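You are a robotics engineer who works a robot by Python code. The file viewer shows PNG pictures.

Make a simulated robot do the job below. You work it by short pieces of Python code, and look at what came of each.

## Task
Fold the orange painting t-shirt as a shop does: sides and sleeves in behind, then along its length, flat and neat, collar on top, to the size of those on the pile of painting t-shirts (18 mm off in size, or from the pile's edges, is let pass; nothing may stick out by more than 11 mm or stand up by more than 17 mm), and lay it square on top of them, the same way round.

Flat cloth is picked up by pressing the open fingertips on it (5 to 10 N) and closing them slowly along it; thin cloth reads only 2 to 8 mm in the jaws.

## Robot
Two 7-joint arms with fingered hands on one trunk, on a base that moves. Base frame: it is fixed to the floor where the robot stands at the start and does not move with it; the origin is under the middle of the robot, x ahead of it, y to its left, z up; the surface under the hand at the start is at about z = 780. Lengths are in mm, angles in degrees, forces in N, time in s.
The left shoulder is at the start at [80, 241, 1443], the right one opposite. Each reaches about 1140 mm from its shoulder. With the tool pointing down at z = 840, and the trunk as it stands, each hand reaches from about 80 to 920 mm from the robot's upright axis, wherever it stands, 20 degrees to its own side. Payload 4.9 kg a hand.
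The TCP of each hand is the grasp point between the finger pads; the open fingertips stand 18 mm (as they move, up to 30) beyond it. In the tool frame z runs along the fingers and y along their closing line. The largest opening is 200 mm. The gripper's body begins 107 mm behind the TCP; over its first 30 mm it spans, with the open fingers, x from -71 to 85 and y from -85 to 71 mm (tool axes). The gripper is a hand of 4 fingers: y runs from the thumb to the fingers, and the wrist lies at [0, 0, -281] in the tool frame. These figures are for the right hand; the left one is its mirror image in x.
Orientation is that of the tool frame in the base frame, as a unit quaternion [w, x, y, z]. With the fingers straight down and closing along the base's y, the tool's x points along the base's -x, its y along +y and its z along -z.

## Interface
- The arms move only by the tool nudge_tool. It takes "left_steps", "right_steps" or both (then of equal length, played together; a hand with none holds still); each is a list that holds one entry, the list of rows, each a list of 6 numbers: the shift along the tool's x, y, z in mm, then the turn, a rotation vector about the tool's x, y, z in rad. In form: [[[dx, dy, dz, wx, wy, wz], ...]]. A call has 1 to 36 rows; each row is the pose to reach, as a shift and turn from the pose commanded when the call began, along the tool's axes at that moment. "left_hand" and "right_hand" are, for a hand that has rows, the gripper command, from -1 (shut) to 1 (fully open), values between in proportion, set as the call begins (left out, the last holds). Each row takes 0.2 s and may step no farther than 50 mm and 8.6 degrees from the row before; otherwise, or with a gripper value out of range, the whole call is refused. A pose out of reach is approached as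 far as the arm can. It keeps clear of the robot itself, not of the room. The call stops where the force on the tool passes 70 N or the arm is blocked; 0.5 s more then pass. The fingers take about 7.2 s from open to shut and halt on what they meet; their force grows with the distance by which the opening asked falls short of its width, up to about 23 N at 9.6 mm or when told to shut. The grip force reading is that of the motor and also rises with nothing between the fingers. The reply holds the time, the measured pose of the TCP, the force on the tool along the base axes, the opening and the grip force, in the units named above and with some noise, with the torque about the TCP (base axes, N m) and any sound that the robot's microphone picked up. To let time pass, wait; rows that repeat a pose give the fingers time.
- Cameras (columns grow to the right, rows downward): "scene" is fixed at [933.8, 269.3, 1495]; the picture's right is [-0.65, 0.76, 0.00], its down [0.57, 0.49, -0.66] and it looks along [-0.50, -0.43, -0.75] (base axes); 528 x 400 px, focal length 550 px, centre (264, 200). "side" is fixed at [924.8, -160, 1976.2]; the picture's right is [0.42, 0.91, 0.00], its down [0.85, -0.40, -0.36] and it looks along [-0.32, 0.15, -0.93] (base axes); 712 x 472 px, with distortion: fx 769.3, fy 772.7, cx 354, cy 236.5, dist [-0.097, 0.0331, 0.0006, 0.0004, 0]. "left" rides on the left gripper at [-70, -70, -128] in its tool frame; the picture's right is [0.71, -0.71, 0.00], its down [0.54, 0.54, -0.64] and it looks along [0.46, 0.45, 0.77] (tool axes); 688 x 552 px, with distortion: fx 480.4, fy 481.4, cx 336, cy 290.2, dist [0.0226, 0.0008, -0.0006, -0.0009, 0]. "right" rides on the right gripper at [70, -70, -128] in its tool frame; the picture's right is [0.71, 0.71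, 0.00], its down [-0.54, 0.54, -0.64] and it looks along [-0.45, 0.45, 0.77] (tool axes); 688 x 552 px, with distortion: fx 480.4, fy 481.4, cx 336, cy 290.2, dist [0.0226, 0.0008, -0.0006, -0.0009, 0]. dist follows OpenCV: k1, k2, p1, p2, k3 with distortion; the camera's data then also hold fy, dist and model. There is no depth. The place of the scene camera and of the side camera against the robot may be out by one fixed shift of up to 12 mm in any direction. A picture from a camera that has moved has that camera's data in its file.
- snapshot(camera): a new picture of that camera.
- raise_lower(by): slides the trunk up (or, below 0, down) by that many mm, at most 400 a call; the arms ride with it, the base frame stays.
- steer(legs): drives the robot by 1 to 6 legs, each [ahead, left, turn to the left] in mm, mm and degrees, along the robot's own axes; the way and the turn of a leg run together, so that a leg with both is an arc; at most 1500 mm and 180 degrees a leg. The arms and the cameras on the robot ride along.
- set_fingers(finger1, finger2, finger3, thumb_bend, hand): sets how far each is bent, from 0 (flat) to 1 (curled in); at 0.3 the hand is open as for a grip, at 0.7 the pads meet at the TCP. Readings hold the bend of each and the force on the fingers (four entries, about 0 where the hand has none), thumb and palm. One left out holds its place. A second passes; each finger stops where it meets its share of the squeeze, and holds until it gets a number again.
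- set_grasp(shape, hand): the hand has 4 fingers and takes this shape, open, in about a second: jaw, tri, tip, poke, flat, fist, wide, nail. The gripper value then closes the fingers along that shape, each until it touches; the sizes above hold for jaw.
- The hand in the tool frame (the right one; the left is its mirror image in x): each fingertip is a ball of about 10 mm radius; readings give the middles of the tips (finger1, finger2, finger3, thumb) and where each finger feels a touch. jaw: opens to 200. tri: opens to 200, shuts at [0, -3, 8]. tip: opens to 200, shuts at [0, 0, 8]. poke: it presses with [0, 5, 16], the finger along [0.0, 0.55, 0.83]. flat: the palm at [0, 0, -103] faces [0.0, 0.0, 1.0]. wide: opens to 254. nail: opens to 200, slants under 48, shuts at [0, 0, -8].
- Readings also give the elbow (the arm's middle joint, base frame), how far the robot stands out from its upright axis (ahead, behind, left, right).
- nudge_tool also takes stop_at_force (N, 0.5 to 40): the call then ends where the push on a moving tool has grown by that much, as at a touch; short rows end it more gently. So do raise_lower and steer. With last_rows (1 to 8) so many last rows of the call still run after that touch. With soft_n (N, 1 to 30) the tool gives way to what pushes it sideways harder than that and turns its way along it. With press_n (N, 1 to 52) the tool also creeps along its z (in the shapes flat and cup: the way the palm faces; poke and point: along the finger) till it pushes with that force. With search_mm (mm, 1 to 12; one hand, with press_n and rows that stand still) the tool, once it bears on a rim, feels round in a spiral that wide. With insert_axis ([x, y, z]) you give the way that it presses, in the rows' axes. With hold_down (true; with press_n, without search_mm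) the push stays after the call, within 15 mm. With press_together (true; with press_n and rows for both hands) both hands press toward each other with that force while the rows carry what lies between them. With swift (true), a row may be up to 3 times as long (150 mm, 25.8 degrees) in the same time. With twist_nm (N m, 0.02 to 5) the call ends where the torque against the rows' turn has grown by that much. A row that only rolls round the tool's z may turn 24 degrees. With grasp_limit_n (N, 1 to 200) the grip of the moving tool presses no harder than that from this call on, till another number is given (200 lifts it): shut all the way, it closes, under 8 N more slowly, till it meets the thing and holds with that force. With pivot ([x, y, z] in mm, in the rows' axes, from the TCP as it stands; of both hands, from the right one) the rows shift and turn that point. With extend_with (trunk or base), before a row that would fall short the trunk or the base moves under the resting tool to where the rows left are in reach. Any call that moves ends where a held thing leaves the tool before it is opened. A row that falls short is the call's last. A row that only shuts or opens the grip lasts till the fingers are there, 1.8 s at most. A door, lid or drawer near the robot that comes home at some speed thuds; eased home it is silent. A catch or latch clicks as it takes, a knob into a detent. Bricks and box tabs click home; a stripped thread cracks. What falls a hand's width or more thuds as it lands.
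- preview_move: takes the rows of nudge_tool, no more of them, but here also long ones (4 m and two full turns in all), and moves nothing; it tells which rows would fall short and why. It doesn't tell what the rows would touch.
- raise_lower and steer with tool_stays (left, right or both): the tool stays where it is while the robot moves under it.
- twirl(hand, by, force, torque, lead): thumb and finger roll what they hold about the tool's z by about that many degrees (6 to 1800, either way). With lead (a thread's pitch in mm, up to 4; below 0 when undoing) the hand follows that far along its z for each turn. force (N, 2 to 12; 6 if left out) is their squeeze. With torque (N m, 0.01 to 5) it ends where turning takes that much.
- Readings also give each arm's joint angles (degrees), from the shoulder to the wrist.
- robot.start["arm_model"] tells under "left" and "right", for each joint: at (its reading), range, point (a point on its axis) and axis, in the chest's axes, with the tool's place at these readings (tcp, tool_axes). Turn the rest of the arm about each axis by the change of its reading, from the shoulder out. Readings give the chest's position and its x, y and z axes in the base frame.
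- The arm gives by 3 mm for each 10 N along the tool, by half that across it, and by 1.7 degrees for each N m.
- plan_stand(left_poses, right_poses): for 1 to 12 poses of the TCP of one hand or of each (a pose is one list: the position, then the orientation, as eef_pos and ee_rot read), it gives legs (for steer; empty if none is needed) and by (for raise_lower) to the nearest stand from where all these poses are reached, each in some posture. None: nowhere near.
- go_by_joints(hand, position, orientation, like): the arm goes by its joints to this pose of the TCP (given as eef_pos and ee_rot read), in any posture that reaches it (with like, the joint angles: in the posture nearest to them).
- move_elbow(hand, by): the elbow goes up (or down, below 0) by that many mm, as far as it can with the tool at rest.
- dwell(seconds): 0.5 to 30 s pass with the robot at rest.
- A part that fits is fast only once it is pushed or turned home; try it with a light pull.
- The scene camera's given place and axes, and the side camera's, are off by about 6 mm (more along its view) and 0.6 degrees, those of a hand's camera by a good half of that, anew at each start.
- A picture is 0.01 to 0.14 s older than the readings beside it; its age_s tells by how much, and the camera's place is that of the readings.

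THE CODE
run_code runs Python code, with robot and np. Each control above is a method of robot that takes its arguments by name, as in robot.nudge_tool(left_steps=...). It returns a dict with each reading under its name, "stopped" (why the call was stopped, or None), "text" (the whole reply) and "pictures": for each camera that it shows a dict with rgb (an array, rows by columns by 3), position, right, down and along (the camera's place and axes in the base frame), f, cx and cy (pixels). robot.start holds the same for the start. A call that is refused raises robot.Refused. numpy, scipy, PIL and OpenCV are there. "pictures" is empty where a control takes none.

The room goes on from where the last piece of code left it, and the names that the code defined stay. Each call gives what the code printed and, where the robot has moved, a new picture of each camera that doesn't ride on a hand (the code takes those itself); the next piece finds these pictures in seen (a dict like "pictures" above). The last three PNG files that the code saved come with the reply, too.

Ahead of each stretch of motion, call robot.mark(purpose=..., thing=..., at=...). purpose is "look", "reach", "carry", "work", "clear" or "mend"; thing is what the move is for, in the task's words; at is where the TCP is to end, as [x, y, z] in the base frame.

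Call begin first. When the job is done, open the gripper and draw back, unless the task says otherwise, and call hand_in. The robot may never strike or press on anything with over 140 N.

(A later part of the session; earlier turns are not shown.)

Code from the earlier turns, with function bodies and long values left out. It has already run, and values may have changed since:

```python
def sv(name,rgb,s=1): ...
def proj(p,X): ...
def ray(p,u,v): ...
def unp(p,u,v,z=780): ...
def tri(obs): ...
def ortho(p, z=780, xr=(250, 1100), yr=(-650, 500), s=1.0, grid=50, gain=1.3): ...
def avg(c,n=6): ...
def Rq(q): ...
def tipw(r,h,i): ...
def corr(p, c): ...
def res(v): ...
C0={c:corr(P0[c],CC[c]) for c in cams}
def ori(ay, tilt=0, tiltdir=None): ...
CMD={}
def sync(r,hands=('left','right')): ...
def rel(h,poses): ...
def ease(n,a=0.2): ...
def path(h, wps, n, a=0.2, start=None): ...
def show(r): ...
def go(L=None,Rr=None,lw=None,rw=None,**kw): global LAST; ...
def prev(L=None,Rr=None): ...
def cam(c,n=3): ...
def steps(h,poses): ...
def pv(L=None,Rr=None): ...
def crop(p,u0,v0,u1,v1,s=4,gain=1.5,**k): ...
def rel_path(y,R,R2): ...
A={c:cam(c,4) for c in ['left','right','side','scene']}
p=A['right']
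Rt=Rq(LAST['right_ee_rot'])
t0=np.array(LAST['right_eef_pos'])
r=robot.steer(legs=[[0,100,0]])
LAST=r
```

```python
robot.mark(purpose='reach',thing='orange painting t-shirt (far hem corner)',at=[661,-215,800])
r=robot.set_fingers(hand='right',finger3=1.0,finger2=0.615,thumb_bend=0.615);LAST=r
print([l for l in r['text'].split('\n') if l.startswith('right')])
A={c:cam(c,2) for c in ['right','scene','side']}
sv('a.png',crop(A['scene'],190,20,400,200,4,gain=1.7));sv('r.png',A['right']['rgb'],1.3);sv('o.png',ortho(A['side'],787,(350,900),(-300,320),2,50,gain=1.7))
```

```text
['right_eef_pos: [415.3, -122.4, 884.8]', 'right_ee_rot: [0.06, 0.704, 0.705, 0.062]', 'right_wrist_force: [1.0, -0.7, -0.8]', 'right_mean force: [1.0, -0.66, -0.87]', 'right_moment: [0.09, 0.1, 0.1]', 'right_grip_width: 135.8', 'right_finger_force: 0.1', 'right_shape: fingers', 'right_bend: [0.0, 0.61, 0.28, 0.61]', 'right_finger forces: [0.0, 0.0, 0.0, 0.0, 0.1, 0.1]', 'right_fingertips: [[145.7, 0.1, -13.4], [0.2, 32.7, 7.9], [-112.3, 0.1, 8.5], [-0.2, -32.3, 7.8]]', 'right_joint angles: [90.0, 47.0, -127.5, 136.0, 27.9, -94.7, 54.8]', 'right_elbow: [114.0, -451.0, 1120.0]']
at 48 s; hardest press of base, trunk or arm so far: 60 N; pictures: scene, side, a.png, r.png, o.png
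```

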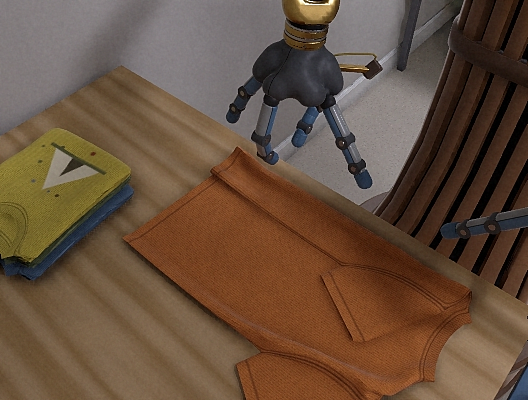

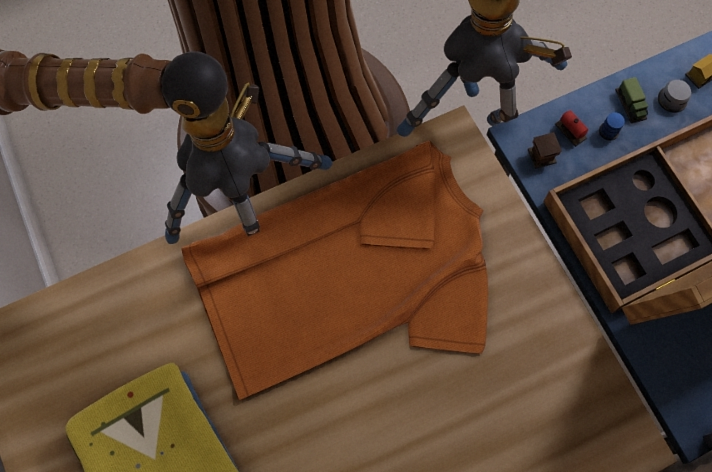

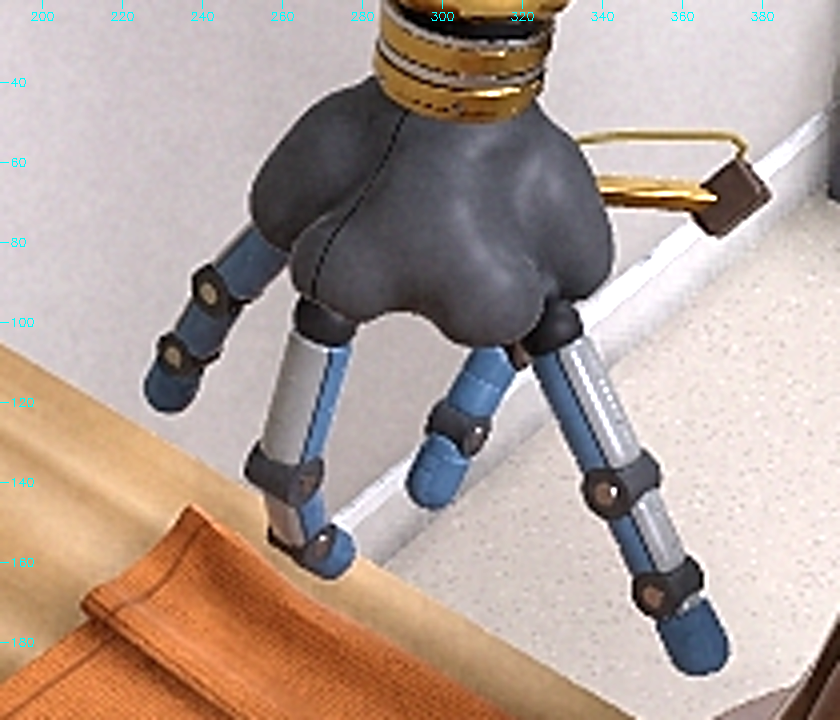

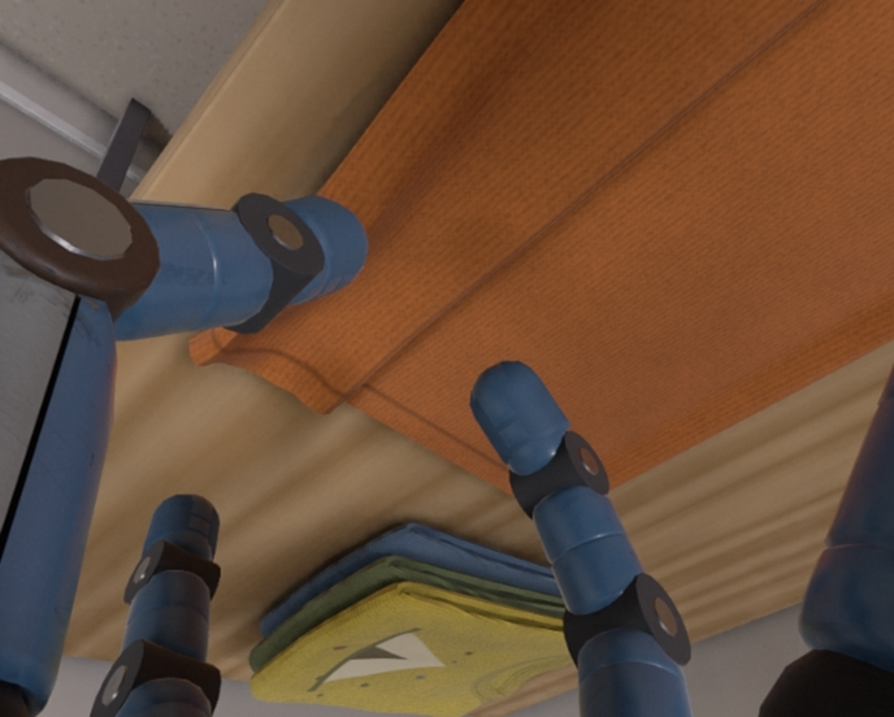

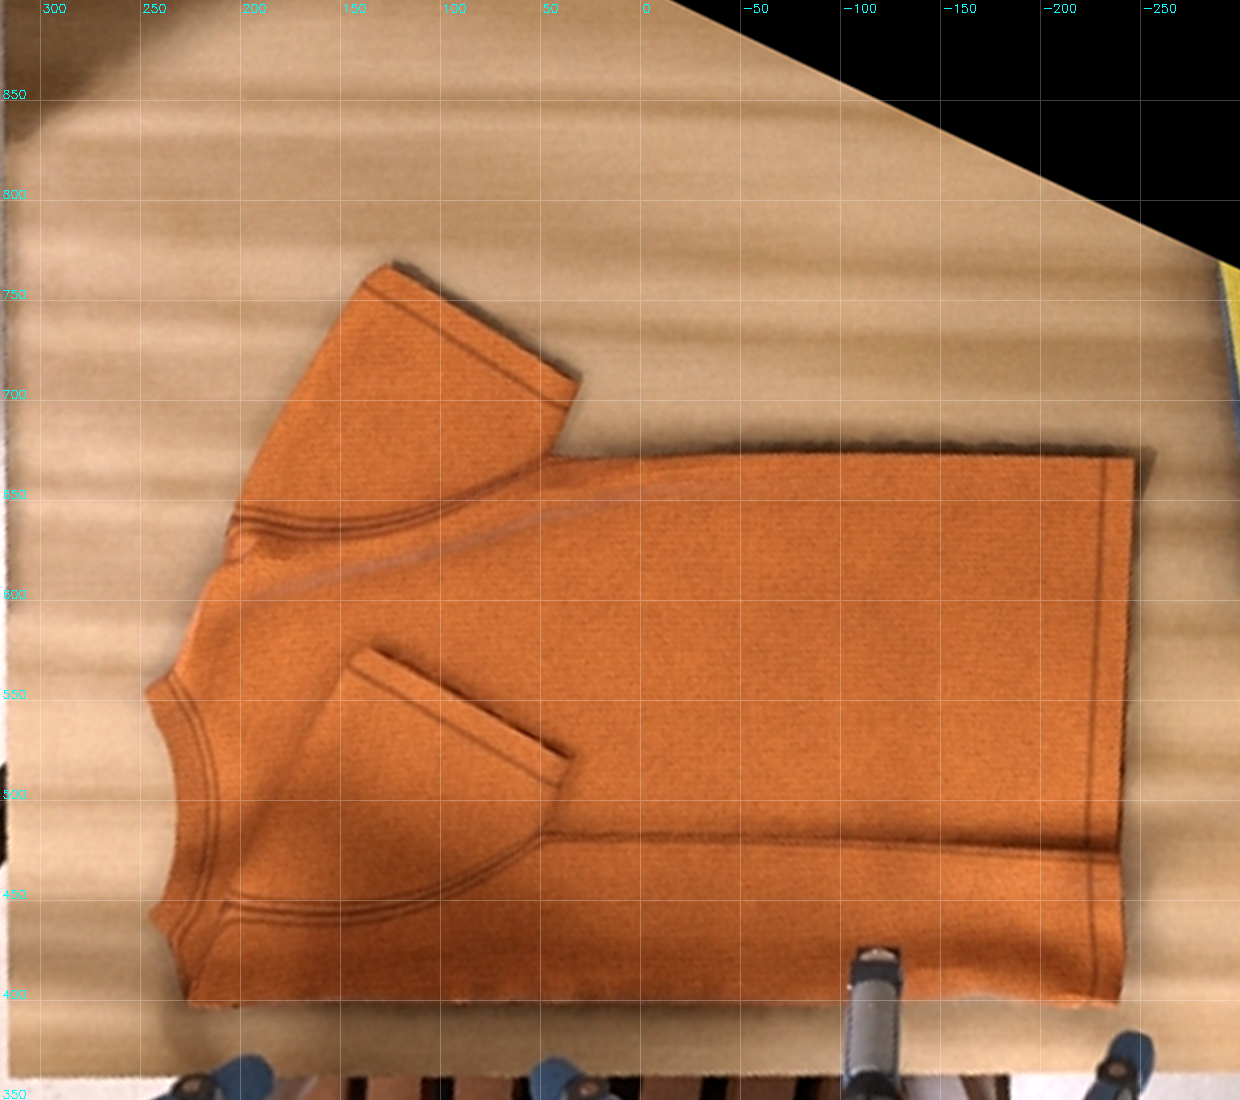

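```python
def elbow_bound(poses,r=None):
    r=r or LAST; c=np.array(r['chest position']);ax=np.array(r['chest axes']); S=c+73.8*ax[0]-240.6*ax[1]
    w=[]
    for p,R in poses:
        W=np.asarray(p)-281*R[:,2]; d=np.linalg.norm(W-S); a=(W-S)/d; l=(449**2-417**2+d*d)/(2*d); rr=np.sqrt(max(449**2-l*l,0))
        w.append(S[1]+l*a[1]-rr*np.sqrt(1-a[1]**2))
    return round(min(w))
sync(LAST,['right'])
VL=ori(180);VR=ori(0)
robot.mark(purpose='reach',thing='orange painting t-shirt (far cuff and hem corner)',at=[661,-208,800])
L=path('left',[(0.5,[580,190,900],ori(180,4,0)),(1,[727,80,868],VL)],16,0.3)
Rr=path('right',[(0.5,[540,-165,895],ori(0,4,0)),(1,[661,-208,868],VR)],16,0.3)
print(elbow_bound(Rr));t=pv(L,Rr);print(t,steps('left',L))
if 'every row' in t:
    r=go(L,Rr,lw=44)
    print(r['right_bend'],r['right_fingertips'])
    A={c:cam(c,1) for c in ['left','right']}
    sv('l.png',A['left']['rgb'],1.3);sv('r.png',A['right']['rgb'],1.3)
```

```text
-512
every row is in reach (32.1, 0.9)
t 52.1 stopped None chest [7.4, 98.3, 1443.0]
left [727.8, 79.4, 867.3] z [ 0.    0.01 -1.  ] ay 180.0 F [-1.1, -1.9, 0.9] w 44.4 gf 0.1 ff [0.0, 0.0, 0.0, 0.0, 0.1, 0.0] tips [0.1, 31.5, 8.0] [-0.2, -32.0, 7.8] q [14.6, 61.1, -88.2, 70.2, -118.5, 82.0, 57.2] el [470.0, 400.0, 1228.0]
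right [660.7, -206.9, 867.8] z [ 0. -0. -1.] ay 0.2 F [-0.1, -2.2, 1.4] w 135.8 gf 0.1 ff [0.0, 0.0, 0.0, 0.0, 0.1, 0.1] tips [0.2, 32.7, 7.9] [-0.2, -32.3, 7.8] q [58.7, 49.8, -89.3, 94.3, 49.6, -93.0, 34.0] el [294.0, -411.0, 1155.0]
[0.0, 0.61, 0.96, 0.61] [[145.7, 0.1, -13.4], [0.2, 32.7, 7.9], [26.8, -0.4, -48.0], [-0.2, -32.3, 7.8]]
at 52 s; hardest press of base, trunk or arm so far: 60 N; pictures: scene, side, l.png, r.png
```

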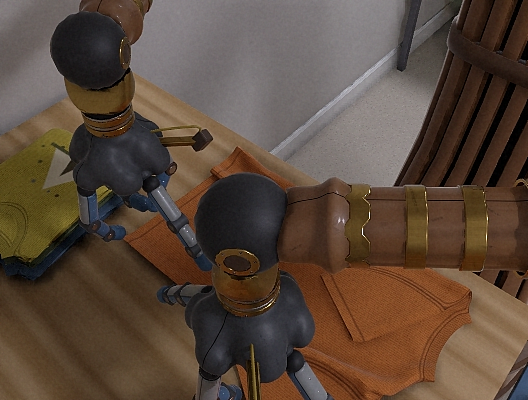

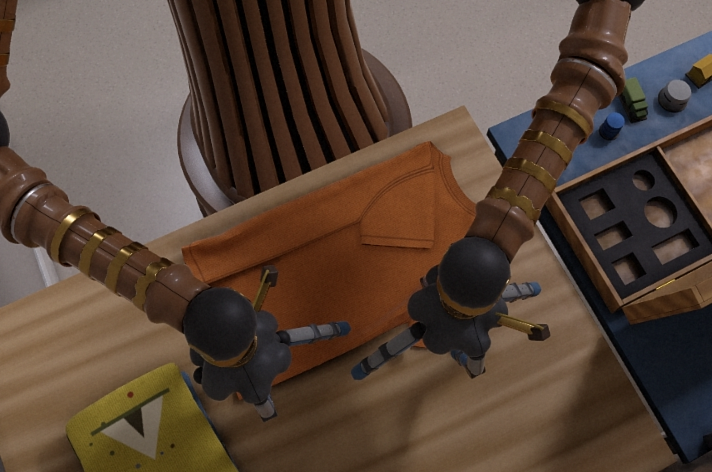

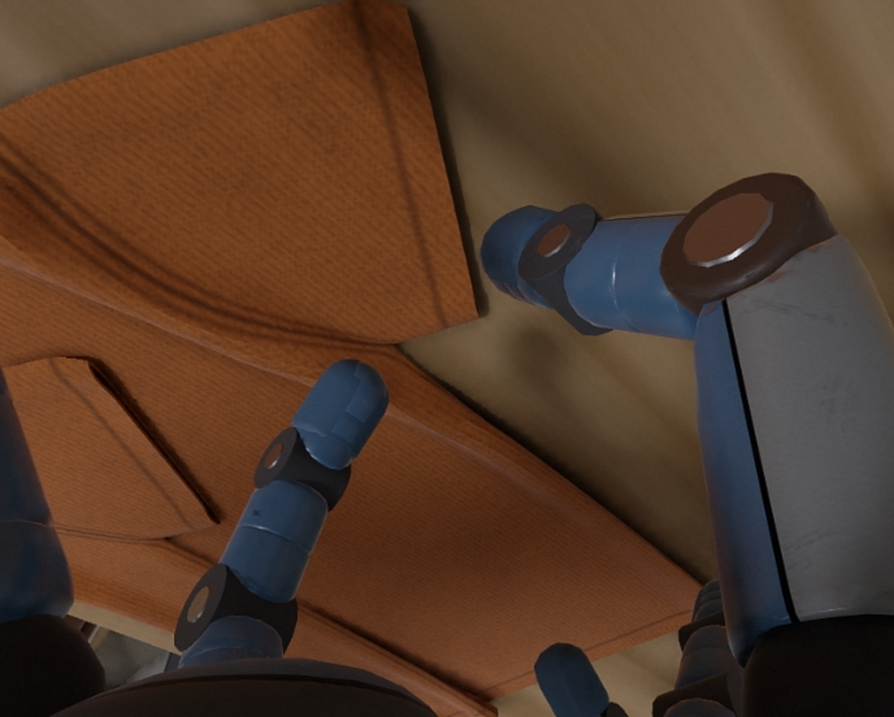

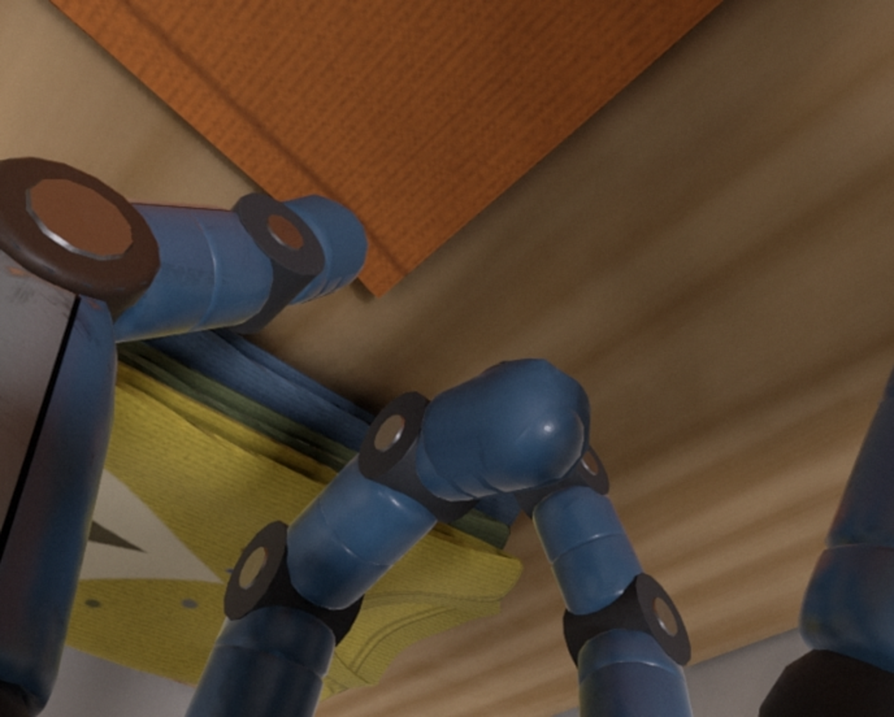

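```python
L=path('left',[(1,[727,80,806],VL)],6,0.4)
Rr=path('right',[(0.6,[660,-219,830],VR),(1,[660,-220,806],VR)],6,0.4)
r=go(L,Rr)
r=go([CMD['left']]*6,[CMD['right']]*6,press_n=8)
print([l for l in r['text'].split('\n') if 'touch' in l or 'bend' in l])
A={c:cam(c,1) for c in ['left','right']}
sv('l.png',A['left']['rgb'],1.3);sv('r.png',A['right']['rgb'],1.3)
```

```text
t 53.8 stopped None chest [7.4, 98.0, 1443.3]
left [727.3, 79.2, 805.0] z [ 0.  0. -1.] ay 180.0 F [-0.5, -2.3, -0.9] w 44.4 gf 0.1 ff [0.0, 0.0, 0.0, 0.0, 0.0, 0.1] tips [0.1, 31.5, 8.0] [-0.2, -32.0, 7.8] q [11.9, 58.0, -89.5, 62.7, -119.7, 76.2, 54.2] el [460.0, 379.0, 1207.0]
right [660.0, -219.2, 806.4] z [-0.  0. -1.] ay 0.2 F [0.5, -0.2, 2.4] w 135.8 gf 0.0 ff [0.1, 0.1, 0.0, 0.0, 0.1, 0.0] tips [0.2, 32.7, 7.9] [-0.2, -32.3, 7.8] q [59.0, 47.4, -91.7, 87.7, 47.3, -86.9, 30.4] el [285.0, -401.0, 1140.0]
t 55.2 stopped None chest [5.9, 98.2, 1443.4]
left [727.3, 79.1, 799.5] z [-0.  0. -1.] ay -180.0 F [-2.1, -1.6, 9.3] w 45.1 gf 0.0 ff [0.0, 0.1, 0.1, 0.1, 1.3, 0.1] tips [0.3, 31.0, 6.4] [-0.2, -32.0, 7.8] q [11.3, 57.8, -89.3, 61.2, -119.3, 75.6, 53.4] el [459.0, 375.0, 1205.0]
right [659.6, -219.5, 800.4] z [-0.  0. -1.] ay 0.2 F [1.5, -0.5, 3.2] w 135.8 gf 0.0 ff [0.0, 0.0, 0.0, 0.1, 0.0, 0.0] tips [0.2, 32.7, 7.9] [-0.2, -32.3, 7.8] q [58.7, 47.0, -91.8, 86.7, 47.1, -86.3, 30.0] el [286.0, -398.0, 1138.0]
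['left_bend: [0.0, 0.62, 0.0, 0.61]', 'left_touch: [-, -, -, [2.1, -32.9, 19.3]]', 'right_bend: [0.0, 0.61, 1.0, 0.61]']
at 55 s; hardest press of base, trunk or arm so far: 60 N; pictures: scene, side, l.png, r.png
```

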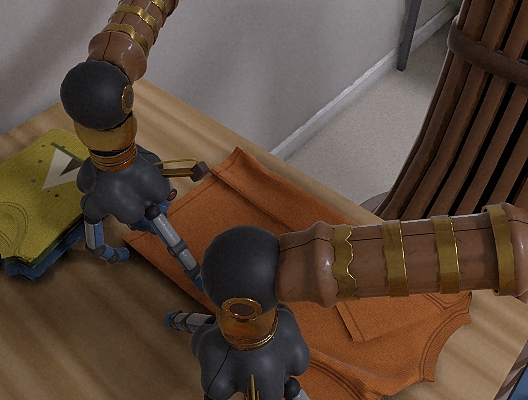

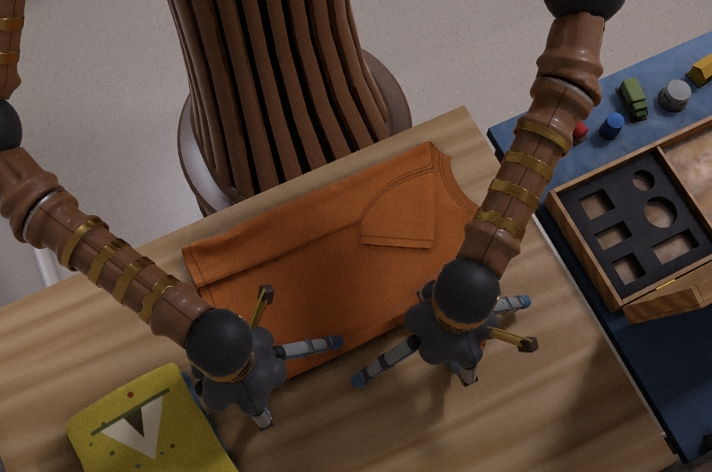

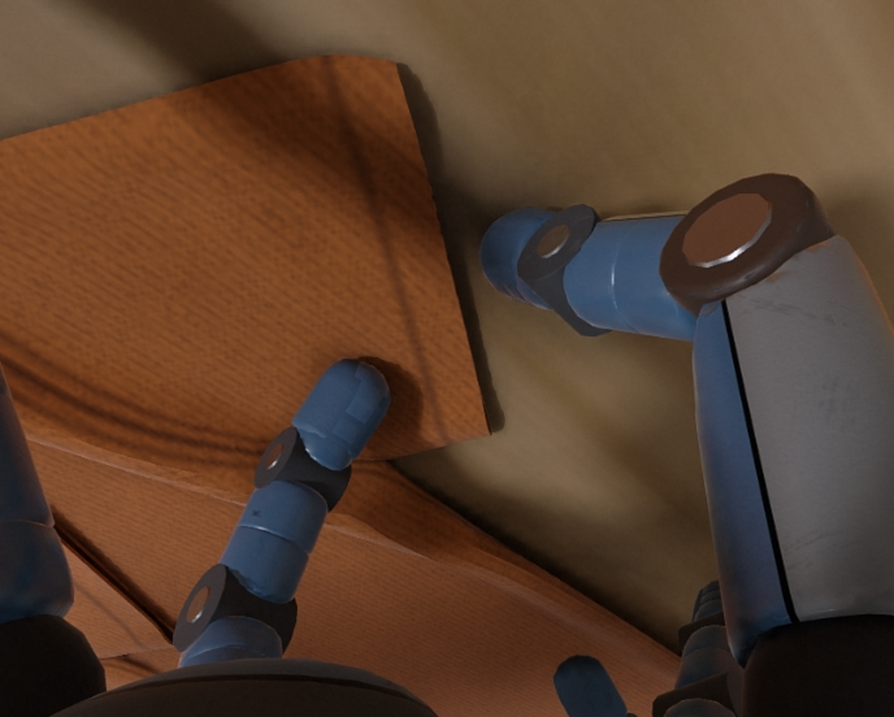

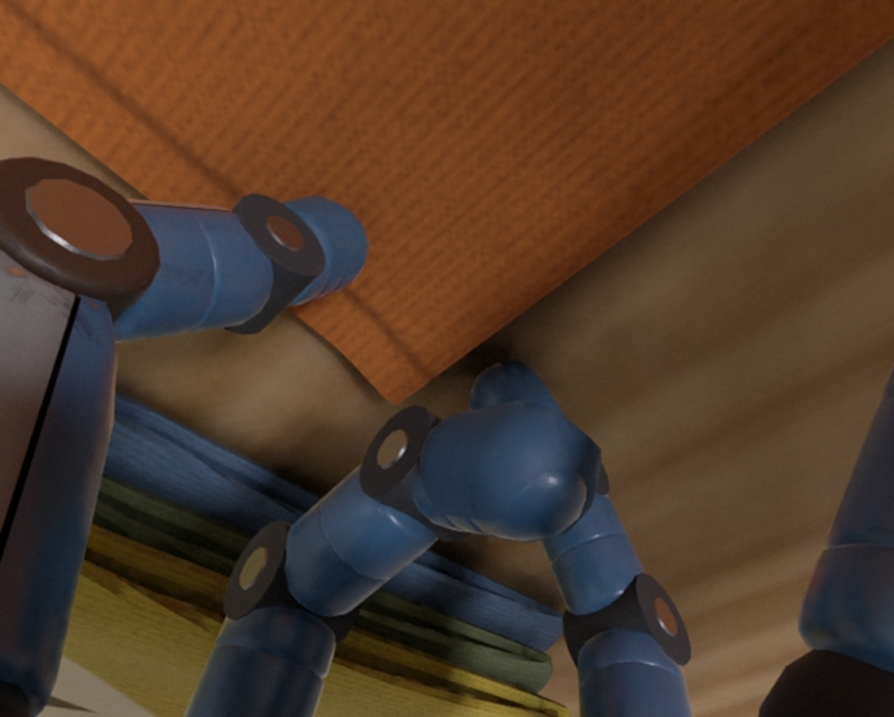

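```python
robot.mark(purpose='work',thing='orange painting t-shirt (pinch cuff and hem corner)',at=[660,-220,799])
r=go([CMD['left']]*9,[CMD['right']]*9,lw=0,press_n=8)
print([l for l in r['text'].split('\n') if 'touch' in l or 'bend' in l])
if r['right_wrist_force'][2]>5:
    r=robot.set_fingers(hand='right',finger2=0.76,thumb_bend=0.76);LAST=r;show(r)
    print([l for l in r['text'].split('\n') if 'touch' in l or 'bend' in l])
A={c:cam(c,1) for c in ['left','right']}
sv('l.png',A['left']['rgb'],1.3);sv('r.png',A['right']['rgb'],1.3)
```

```text
t 60.0 stopped None chest [5.3, 98.4, 1443.3]
left [727.7, 79.0, 795.7] z [-0.  0. -1.] ay -180.0 F [-3.8, -0.4, 9.1] w 15.0 gf 23.3 ff [0.1, 0.1, 0.4, 0.1, 0.0, 0.0] tips [0.4, 22.0, 4.1] [-0.2, 3.2, 4.1] q [10.9, 57.6, -89.3, 60.3, -119.3, 75.2, 53.1] el [459.0, 372.0, 1204.0]
right [659.1, -219.3, 799.5] z [-0.01  0.   -1.  ] ay 0.2 F [0.1, 0.0, 5.8] w 135.4 gf 0.1 ff [0.0, 0.0, 0.1, 0.0, 0.1, 0.0] tips [0.2, 32.7, 7.9] [-0.3, -31.1, 8.4] q [58.5, 47.0, -91.6, 86.3, 47.2, -86.5, 29.8] el [287.0, -397.0, 1138.0]
['left_bend: [0.19, 0.67, 0.26, 0.7]', 'left_touch: [-, -, [116.1, 0.0, 14.4], -]', 'right_bend: [0.0, 0.61, 1.0, 0.61]']
t 61.3 stopped None chest [5.7, 98.2, 1443.3]
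left [727.9, 78.9, 795.7] z [-0.  0. -1.] ay -180.0 F [-3.2, -0.3, 7.9] w 15.0 gf 23.0 ff [0.0, 0.1, 0.3, 0.0, 0.1, 0.0] tips [0.4, 22.0, 4.1] [-0.2, 3.2, 4.1] q [10.9, 57.6, -89.3, 60.4, -119.3, 75.2, 53.1] el [459.0, 372.0, 1204.0]
right [660.2, -219.6, 799.4] z [ 0.  0. -1.] ay 0.2 F [3.1, 0.8, 6.2] w 131.6 gf 2.0 ff [0.1, 5.0, 0.1, 0.1, 0.1, 0.0] tips [0.7, 18.4, 8.7] [0.4, -2.0, 2.7] q [58.8, 46.9, -91.8, 86.7, 46.7, -86.1, 29.9] el [285.0, -398.0, 1137.0]
['left_bend: [0.19, 0.67, 0.26, 0.7]', 'right_bend: [0.0, 0.67, 1.0, 0.73]', 'right_touch: [-, [-0.4, 16.6, 20.7], -, -]']
at 61 s; hardest press of base, trunk or arm so far: 60 N; pictures: scene, side, l.png, r.png
```

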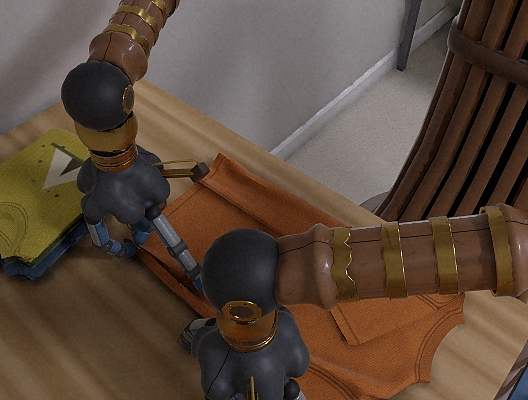

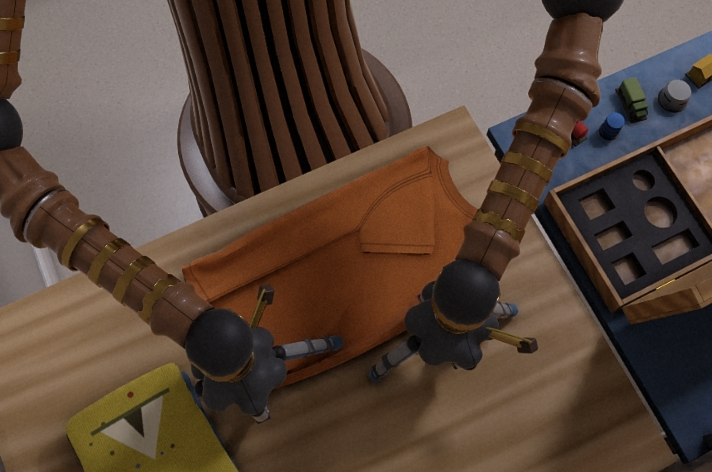

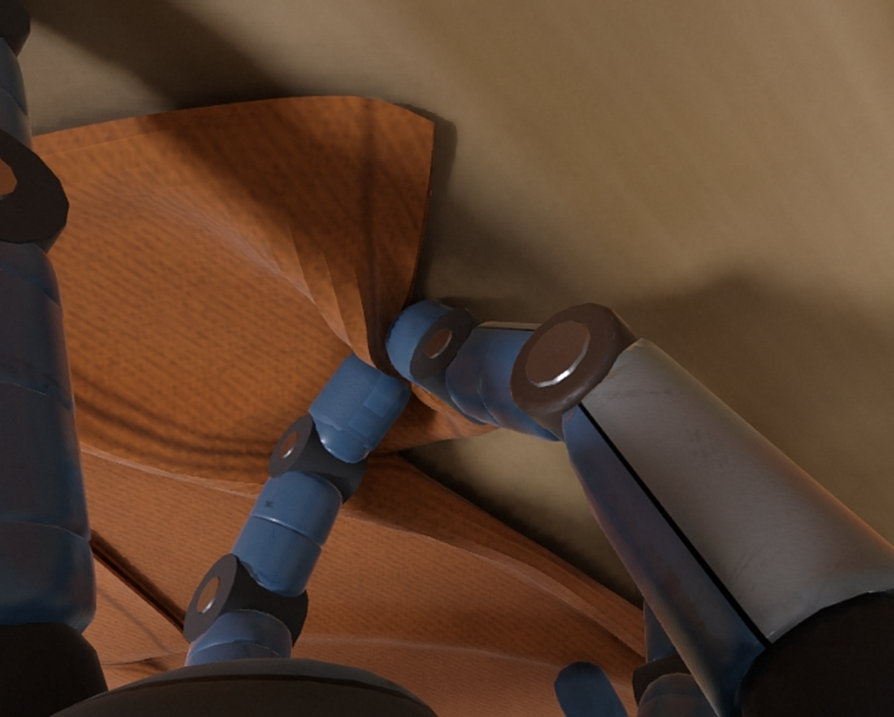

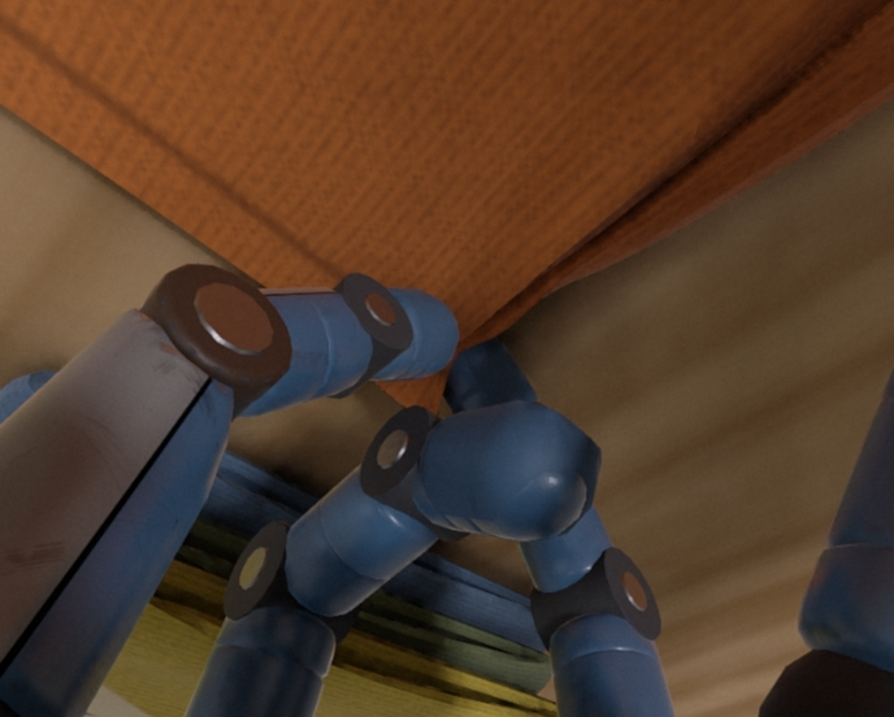

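```python
r=robot.set_fingers(hand='right',finger2=0.85,thumb_bend=0.85);LAST=r;show(r)
print([l for l in r['text'].split('\n') if 'touch' in l or 'bend' in l])
A={c:cam(c,3) for c in ['right','scene','side']}
sv('r.png',crop(A['right'],240,160,500,380,4,gain=2));sv('a.png',crop(A['scene'],70,150,270,330,5,gain=2));sv('o.png',ortho(A['side'],790,(350,900),(-300,320),2,50,gain=1.7))
```

```text
t 62.1 stopped None chest [5.1, 98.4, 1443.4]
left [727.8, 79.0, 795.7] z [-0.  0. -1.] ay -180.0 F [-2.8, -0.5, 8.0] w 15.0 gf 22.9 ff [0.0, 0.1, 0.3, 0.0, 0.0, 0.1] tips [0.4, 22.0, 4.1] [-0.2, 3.2, 4.1] q [10.9, 57.6, -89.3, 60.3, -119.3, 75.2, 53.1] el [459.0, 372.0, 1204.0]
right [659.3, -219.5, 799.9] z [ 0.  0. -1.] ay 0.2 F [-0.5, 0.4, 6.7] w 131.2 gf 3.1 ff [0.0, 6.7, 0.1, 0.0, 0.1, 0.0] tips [-0.2, 19.9, 9.7] [0.5, 5.5, -4.4] q [58.9, 46.8, -91.8, 86.8, 46.7, -86.1, 30.0] el [284.0, -398.0, 1137.0]
['left_bend: [0.19, 0.67, 0.26, 0.7]', 'right_bend: [0.0, 0.66, 1.0, 0.78]', 'right_touch: [-, [-0.6, 18.9, 20.5], -, -]']
at 62 s; hardest press of base, trunk or arm so far: 60 N; pictures: scene, side, r.png, a.png, o.png
```

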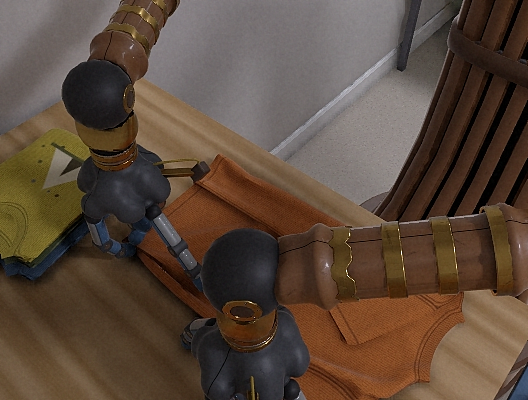

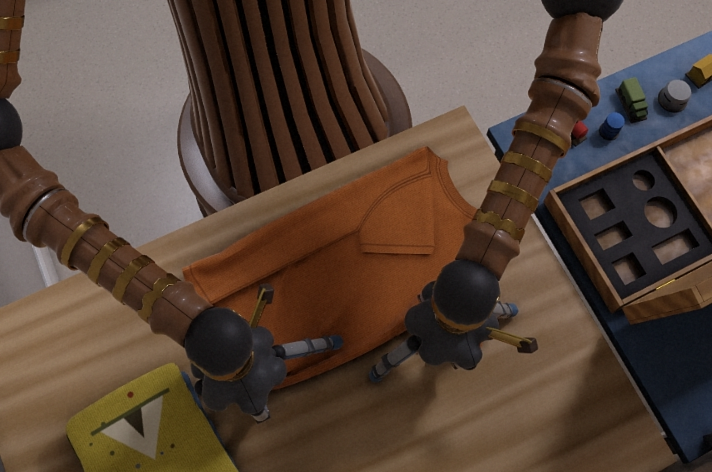

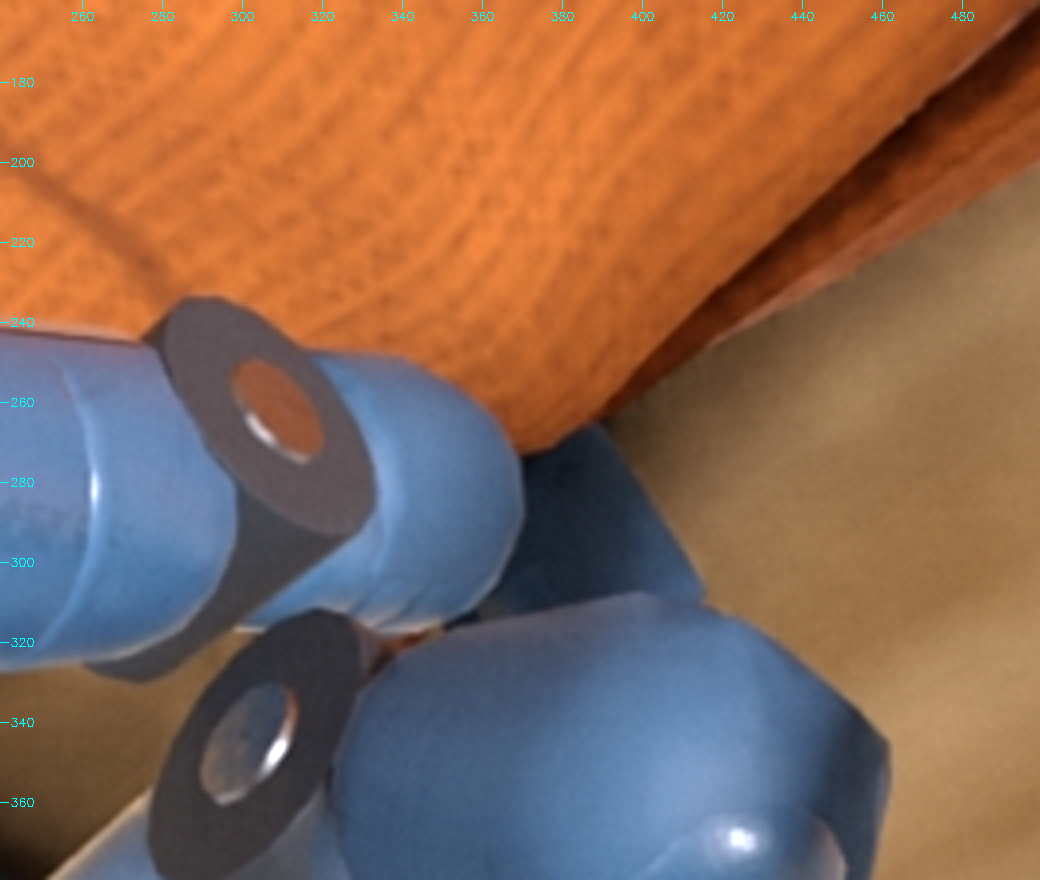

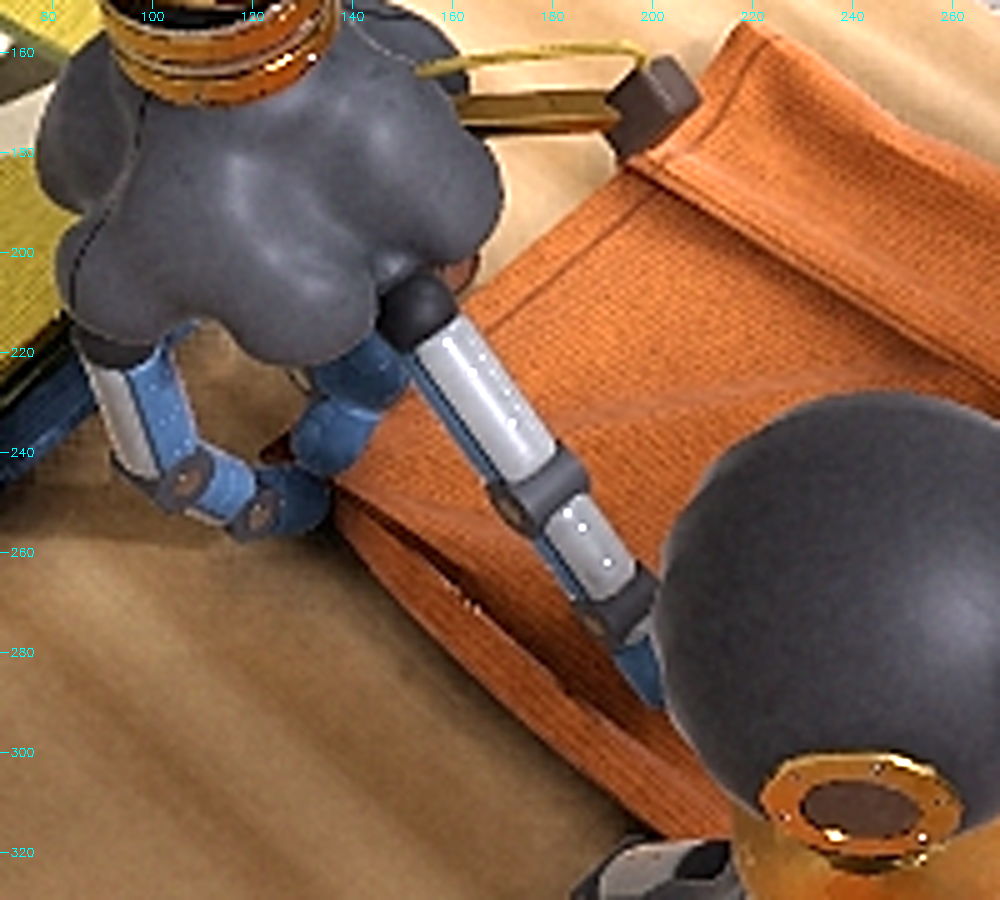

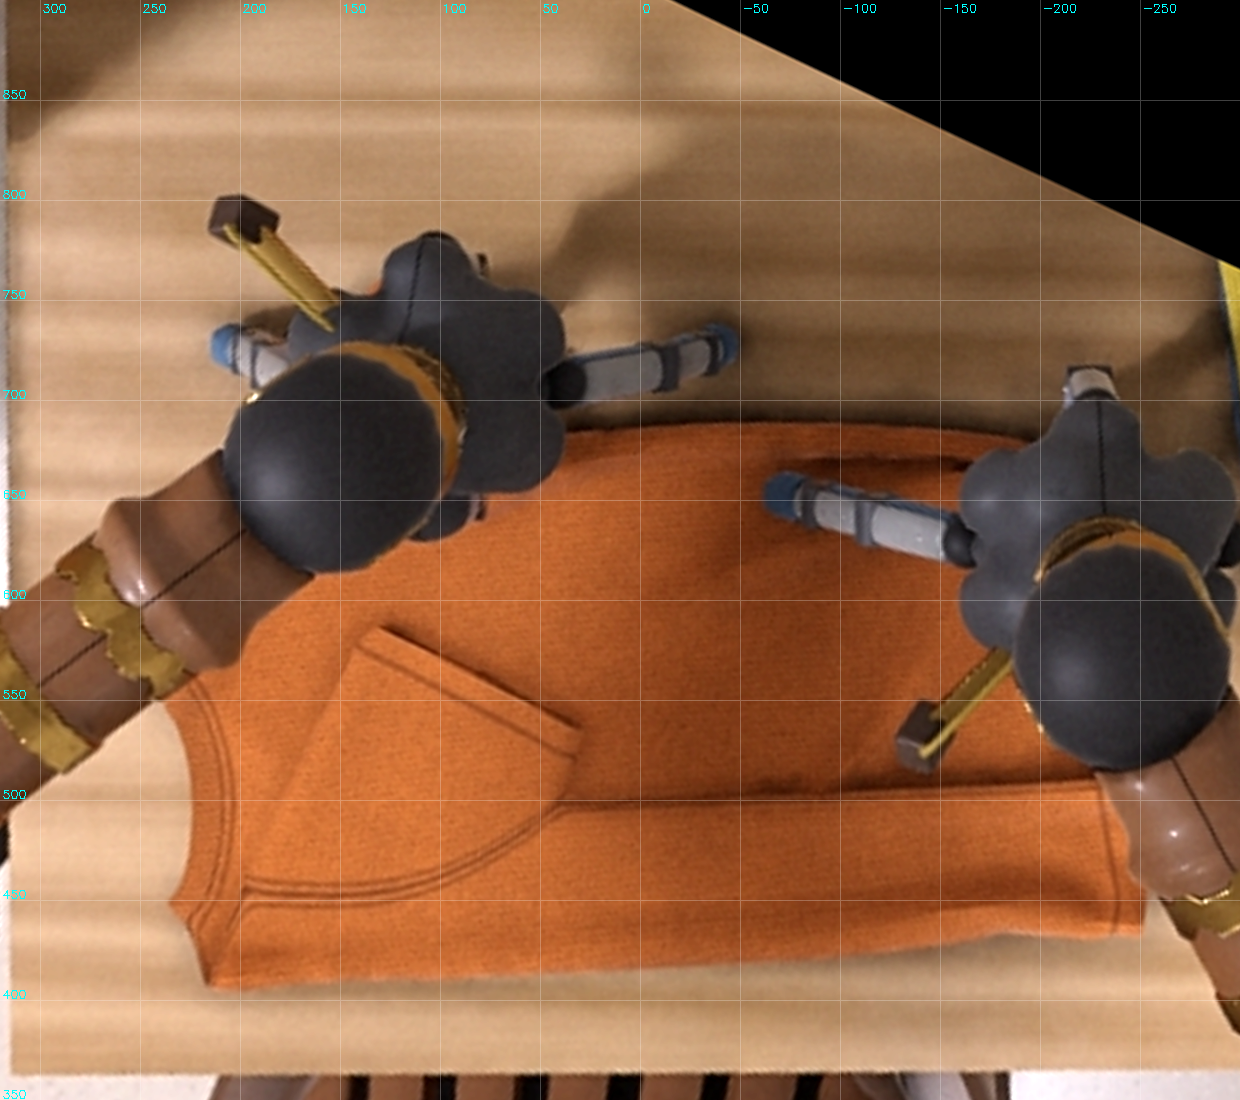

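```python
sync(LAST);CMD['left']=(CMD['left'][0],VL);CMD['right']=(CMD['right'][0],VR)
robot.mark(purpose='work',thing='orange painting t-shirt (fold in the second side and sleeve)',at=[597,-224,815])
L=path('left',[(0.25,[722,79,832],VL),(0.6,[680,76,880],ori(181,3,0)),(1,[615,72,902],ori(182,7,0))],13,0.3)
Rr=path('right',[(0.25,[657,-220,817],VR),(0.6,[640,-221,836],ori(1,3,0)),(1,[614,-222,845],ori(2,7,0))],13,0.3)
print(elbow_bound(Rr));t=pv(L,Rr);print(t)
if 'every row' in t:
    r=go(L,Rr);print(r['right_bend'])
    A={c:cam(c,1) for c in ['left','right','scene']}
    sv('l.png',A['left']['rgb'],1.3);sv('r.png',A['right']['rgb'],1.3);sv('a.png',crop(A['scene'],70,100,500,400,2,gain=1.8))
```

```text
-495
every row is in reach
t 65.7 stopped None chest [6.4, 98.3, 1443.7]
left [614.4, 71.7, 898.9] z [ 0.12  0.   -0.99] ay -178.1 F [-2.4, 0.2, -0.4] w 14.7 gf 23.1 ff [0.0, 0.0, 0.1, 0.0, 0.0, 0.0] tips [0.3, 20.2, 4.4] [-0.1, 2.0, 3.7] q [25.0, 58.6, -96.5, 99.1, -129.1, 87.6, 78.2] el [441.0, 464.0, 1207.0]
right [614.7, -222.1, 842.2] z [ 0.12  0.   -0.99] ay 1.8 F [0.9, 0.1, 0.2] w 131.2 gf 0.0 ff [0.0, 0.0, 0.0, 0.1, 0.1, 0.1] tips [-1.1, 21.9, 10.0] [0.5, 12.1, -10.7] q [71.9, 45.9, -98.8, 103.8, 41.4, -87.7, 32.4] el [218.0, -429.0, 1128.0]
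[0.0, 0.64, 1.0, 0.82]
at 66 s; hardest press of base, trunk or arm so far: 60 N; pictures: scene, side, l.png, r.png, a.png
```

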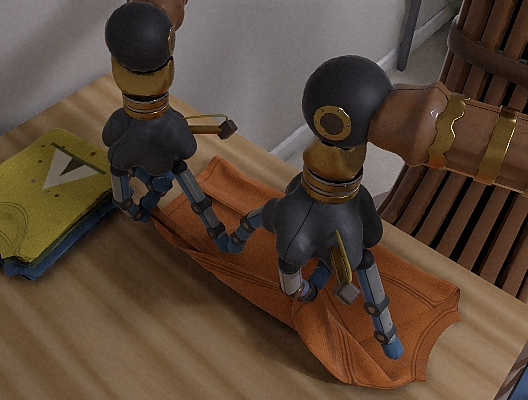

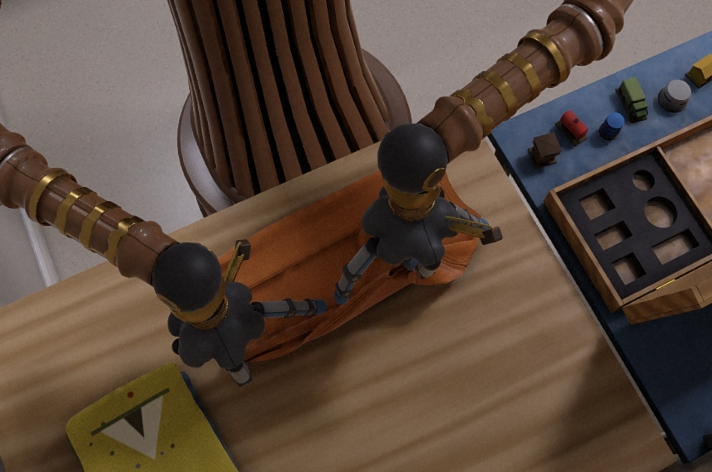

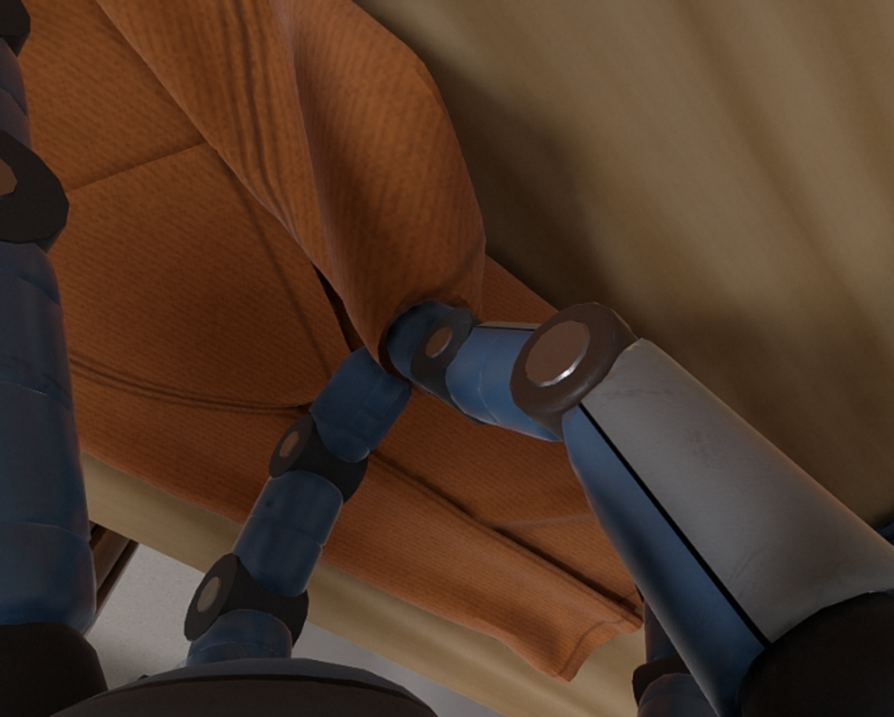

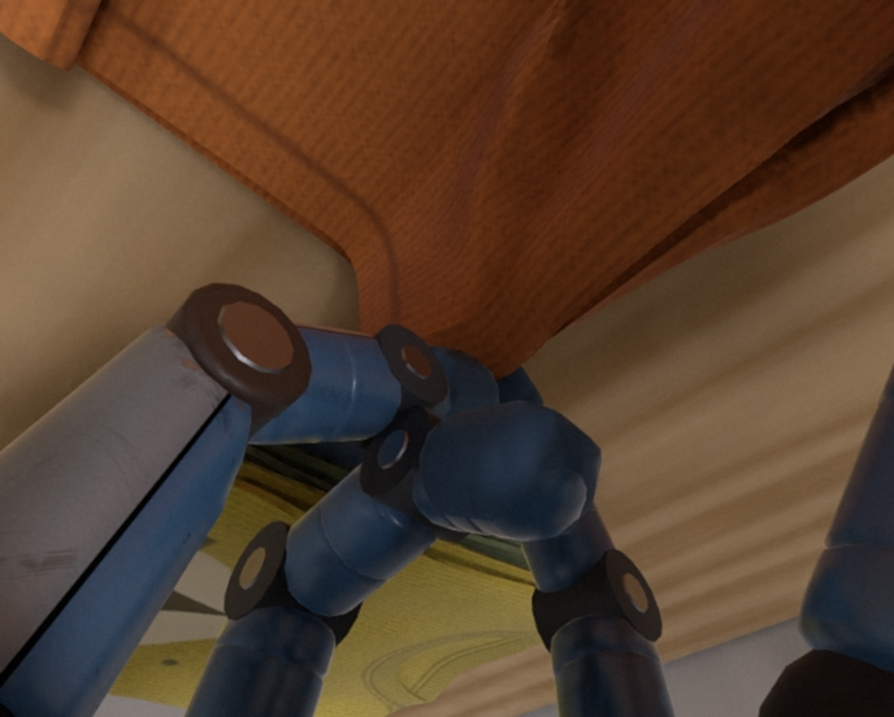

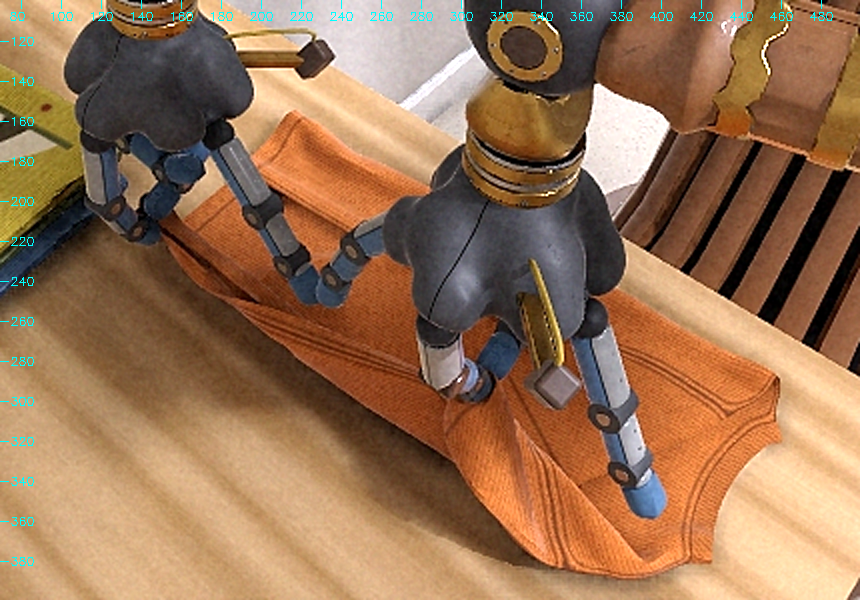

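```python
A={c:cam(c,4) for c in ['left','right','side','scene']}
sv('a.png',crop(A['scene'],130,190,480,400,4,gain=1.8));sv('b.png',crop(A['side'],170,140,520,400,4,gain=1.9));sv('c.png',crop(A['left'],0,0,688,552,1.6,gain=1.9))
```

```text
at 66 s; hardest press of base, trunk or arm so far: 60 N; pictures: a.png, b.png, c.png
```

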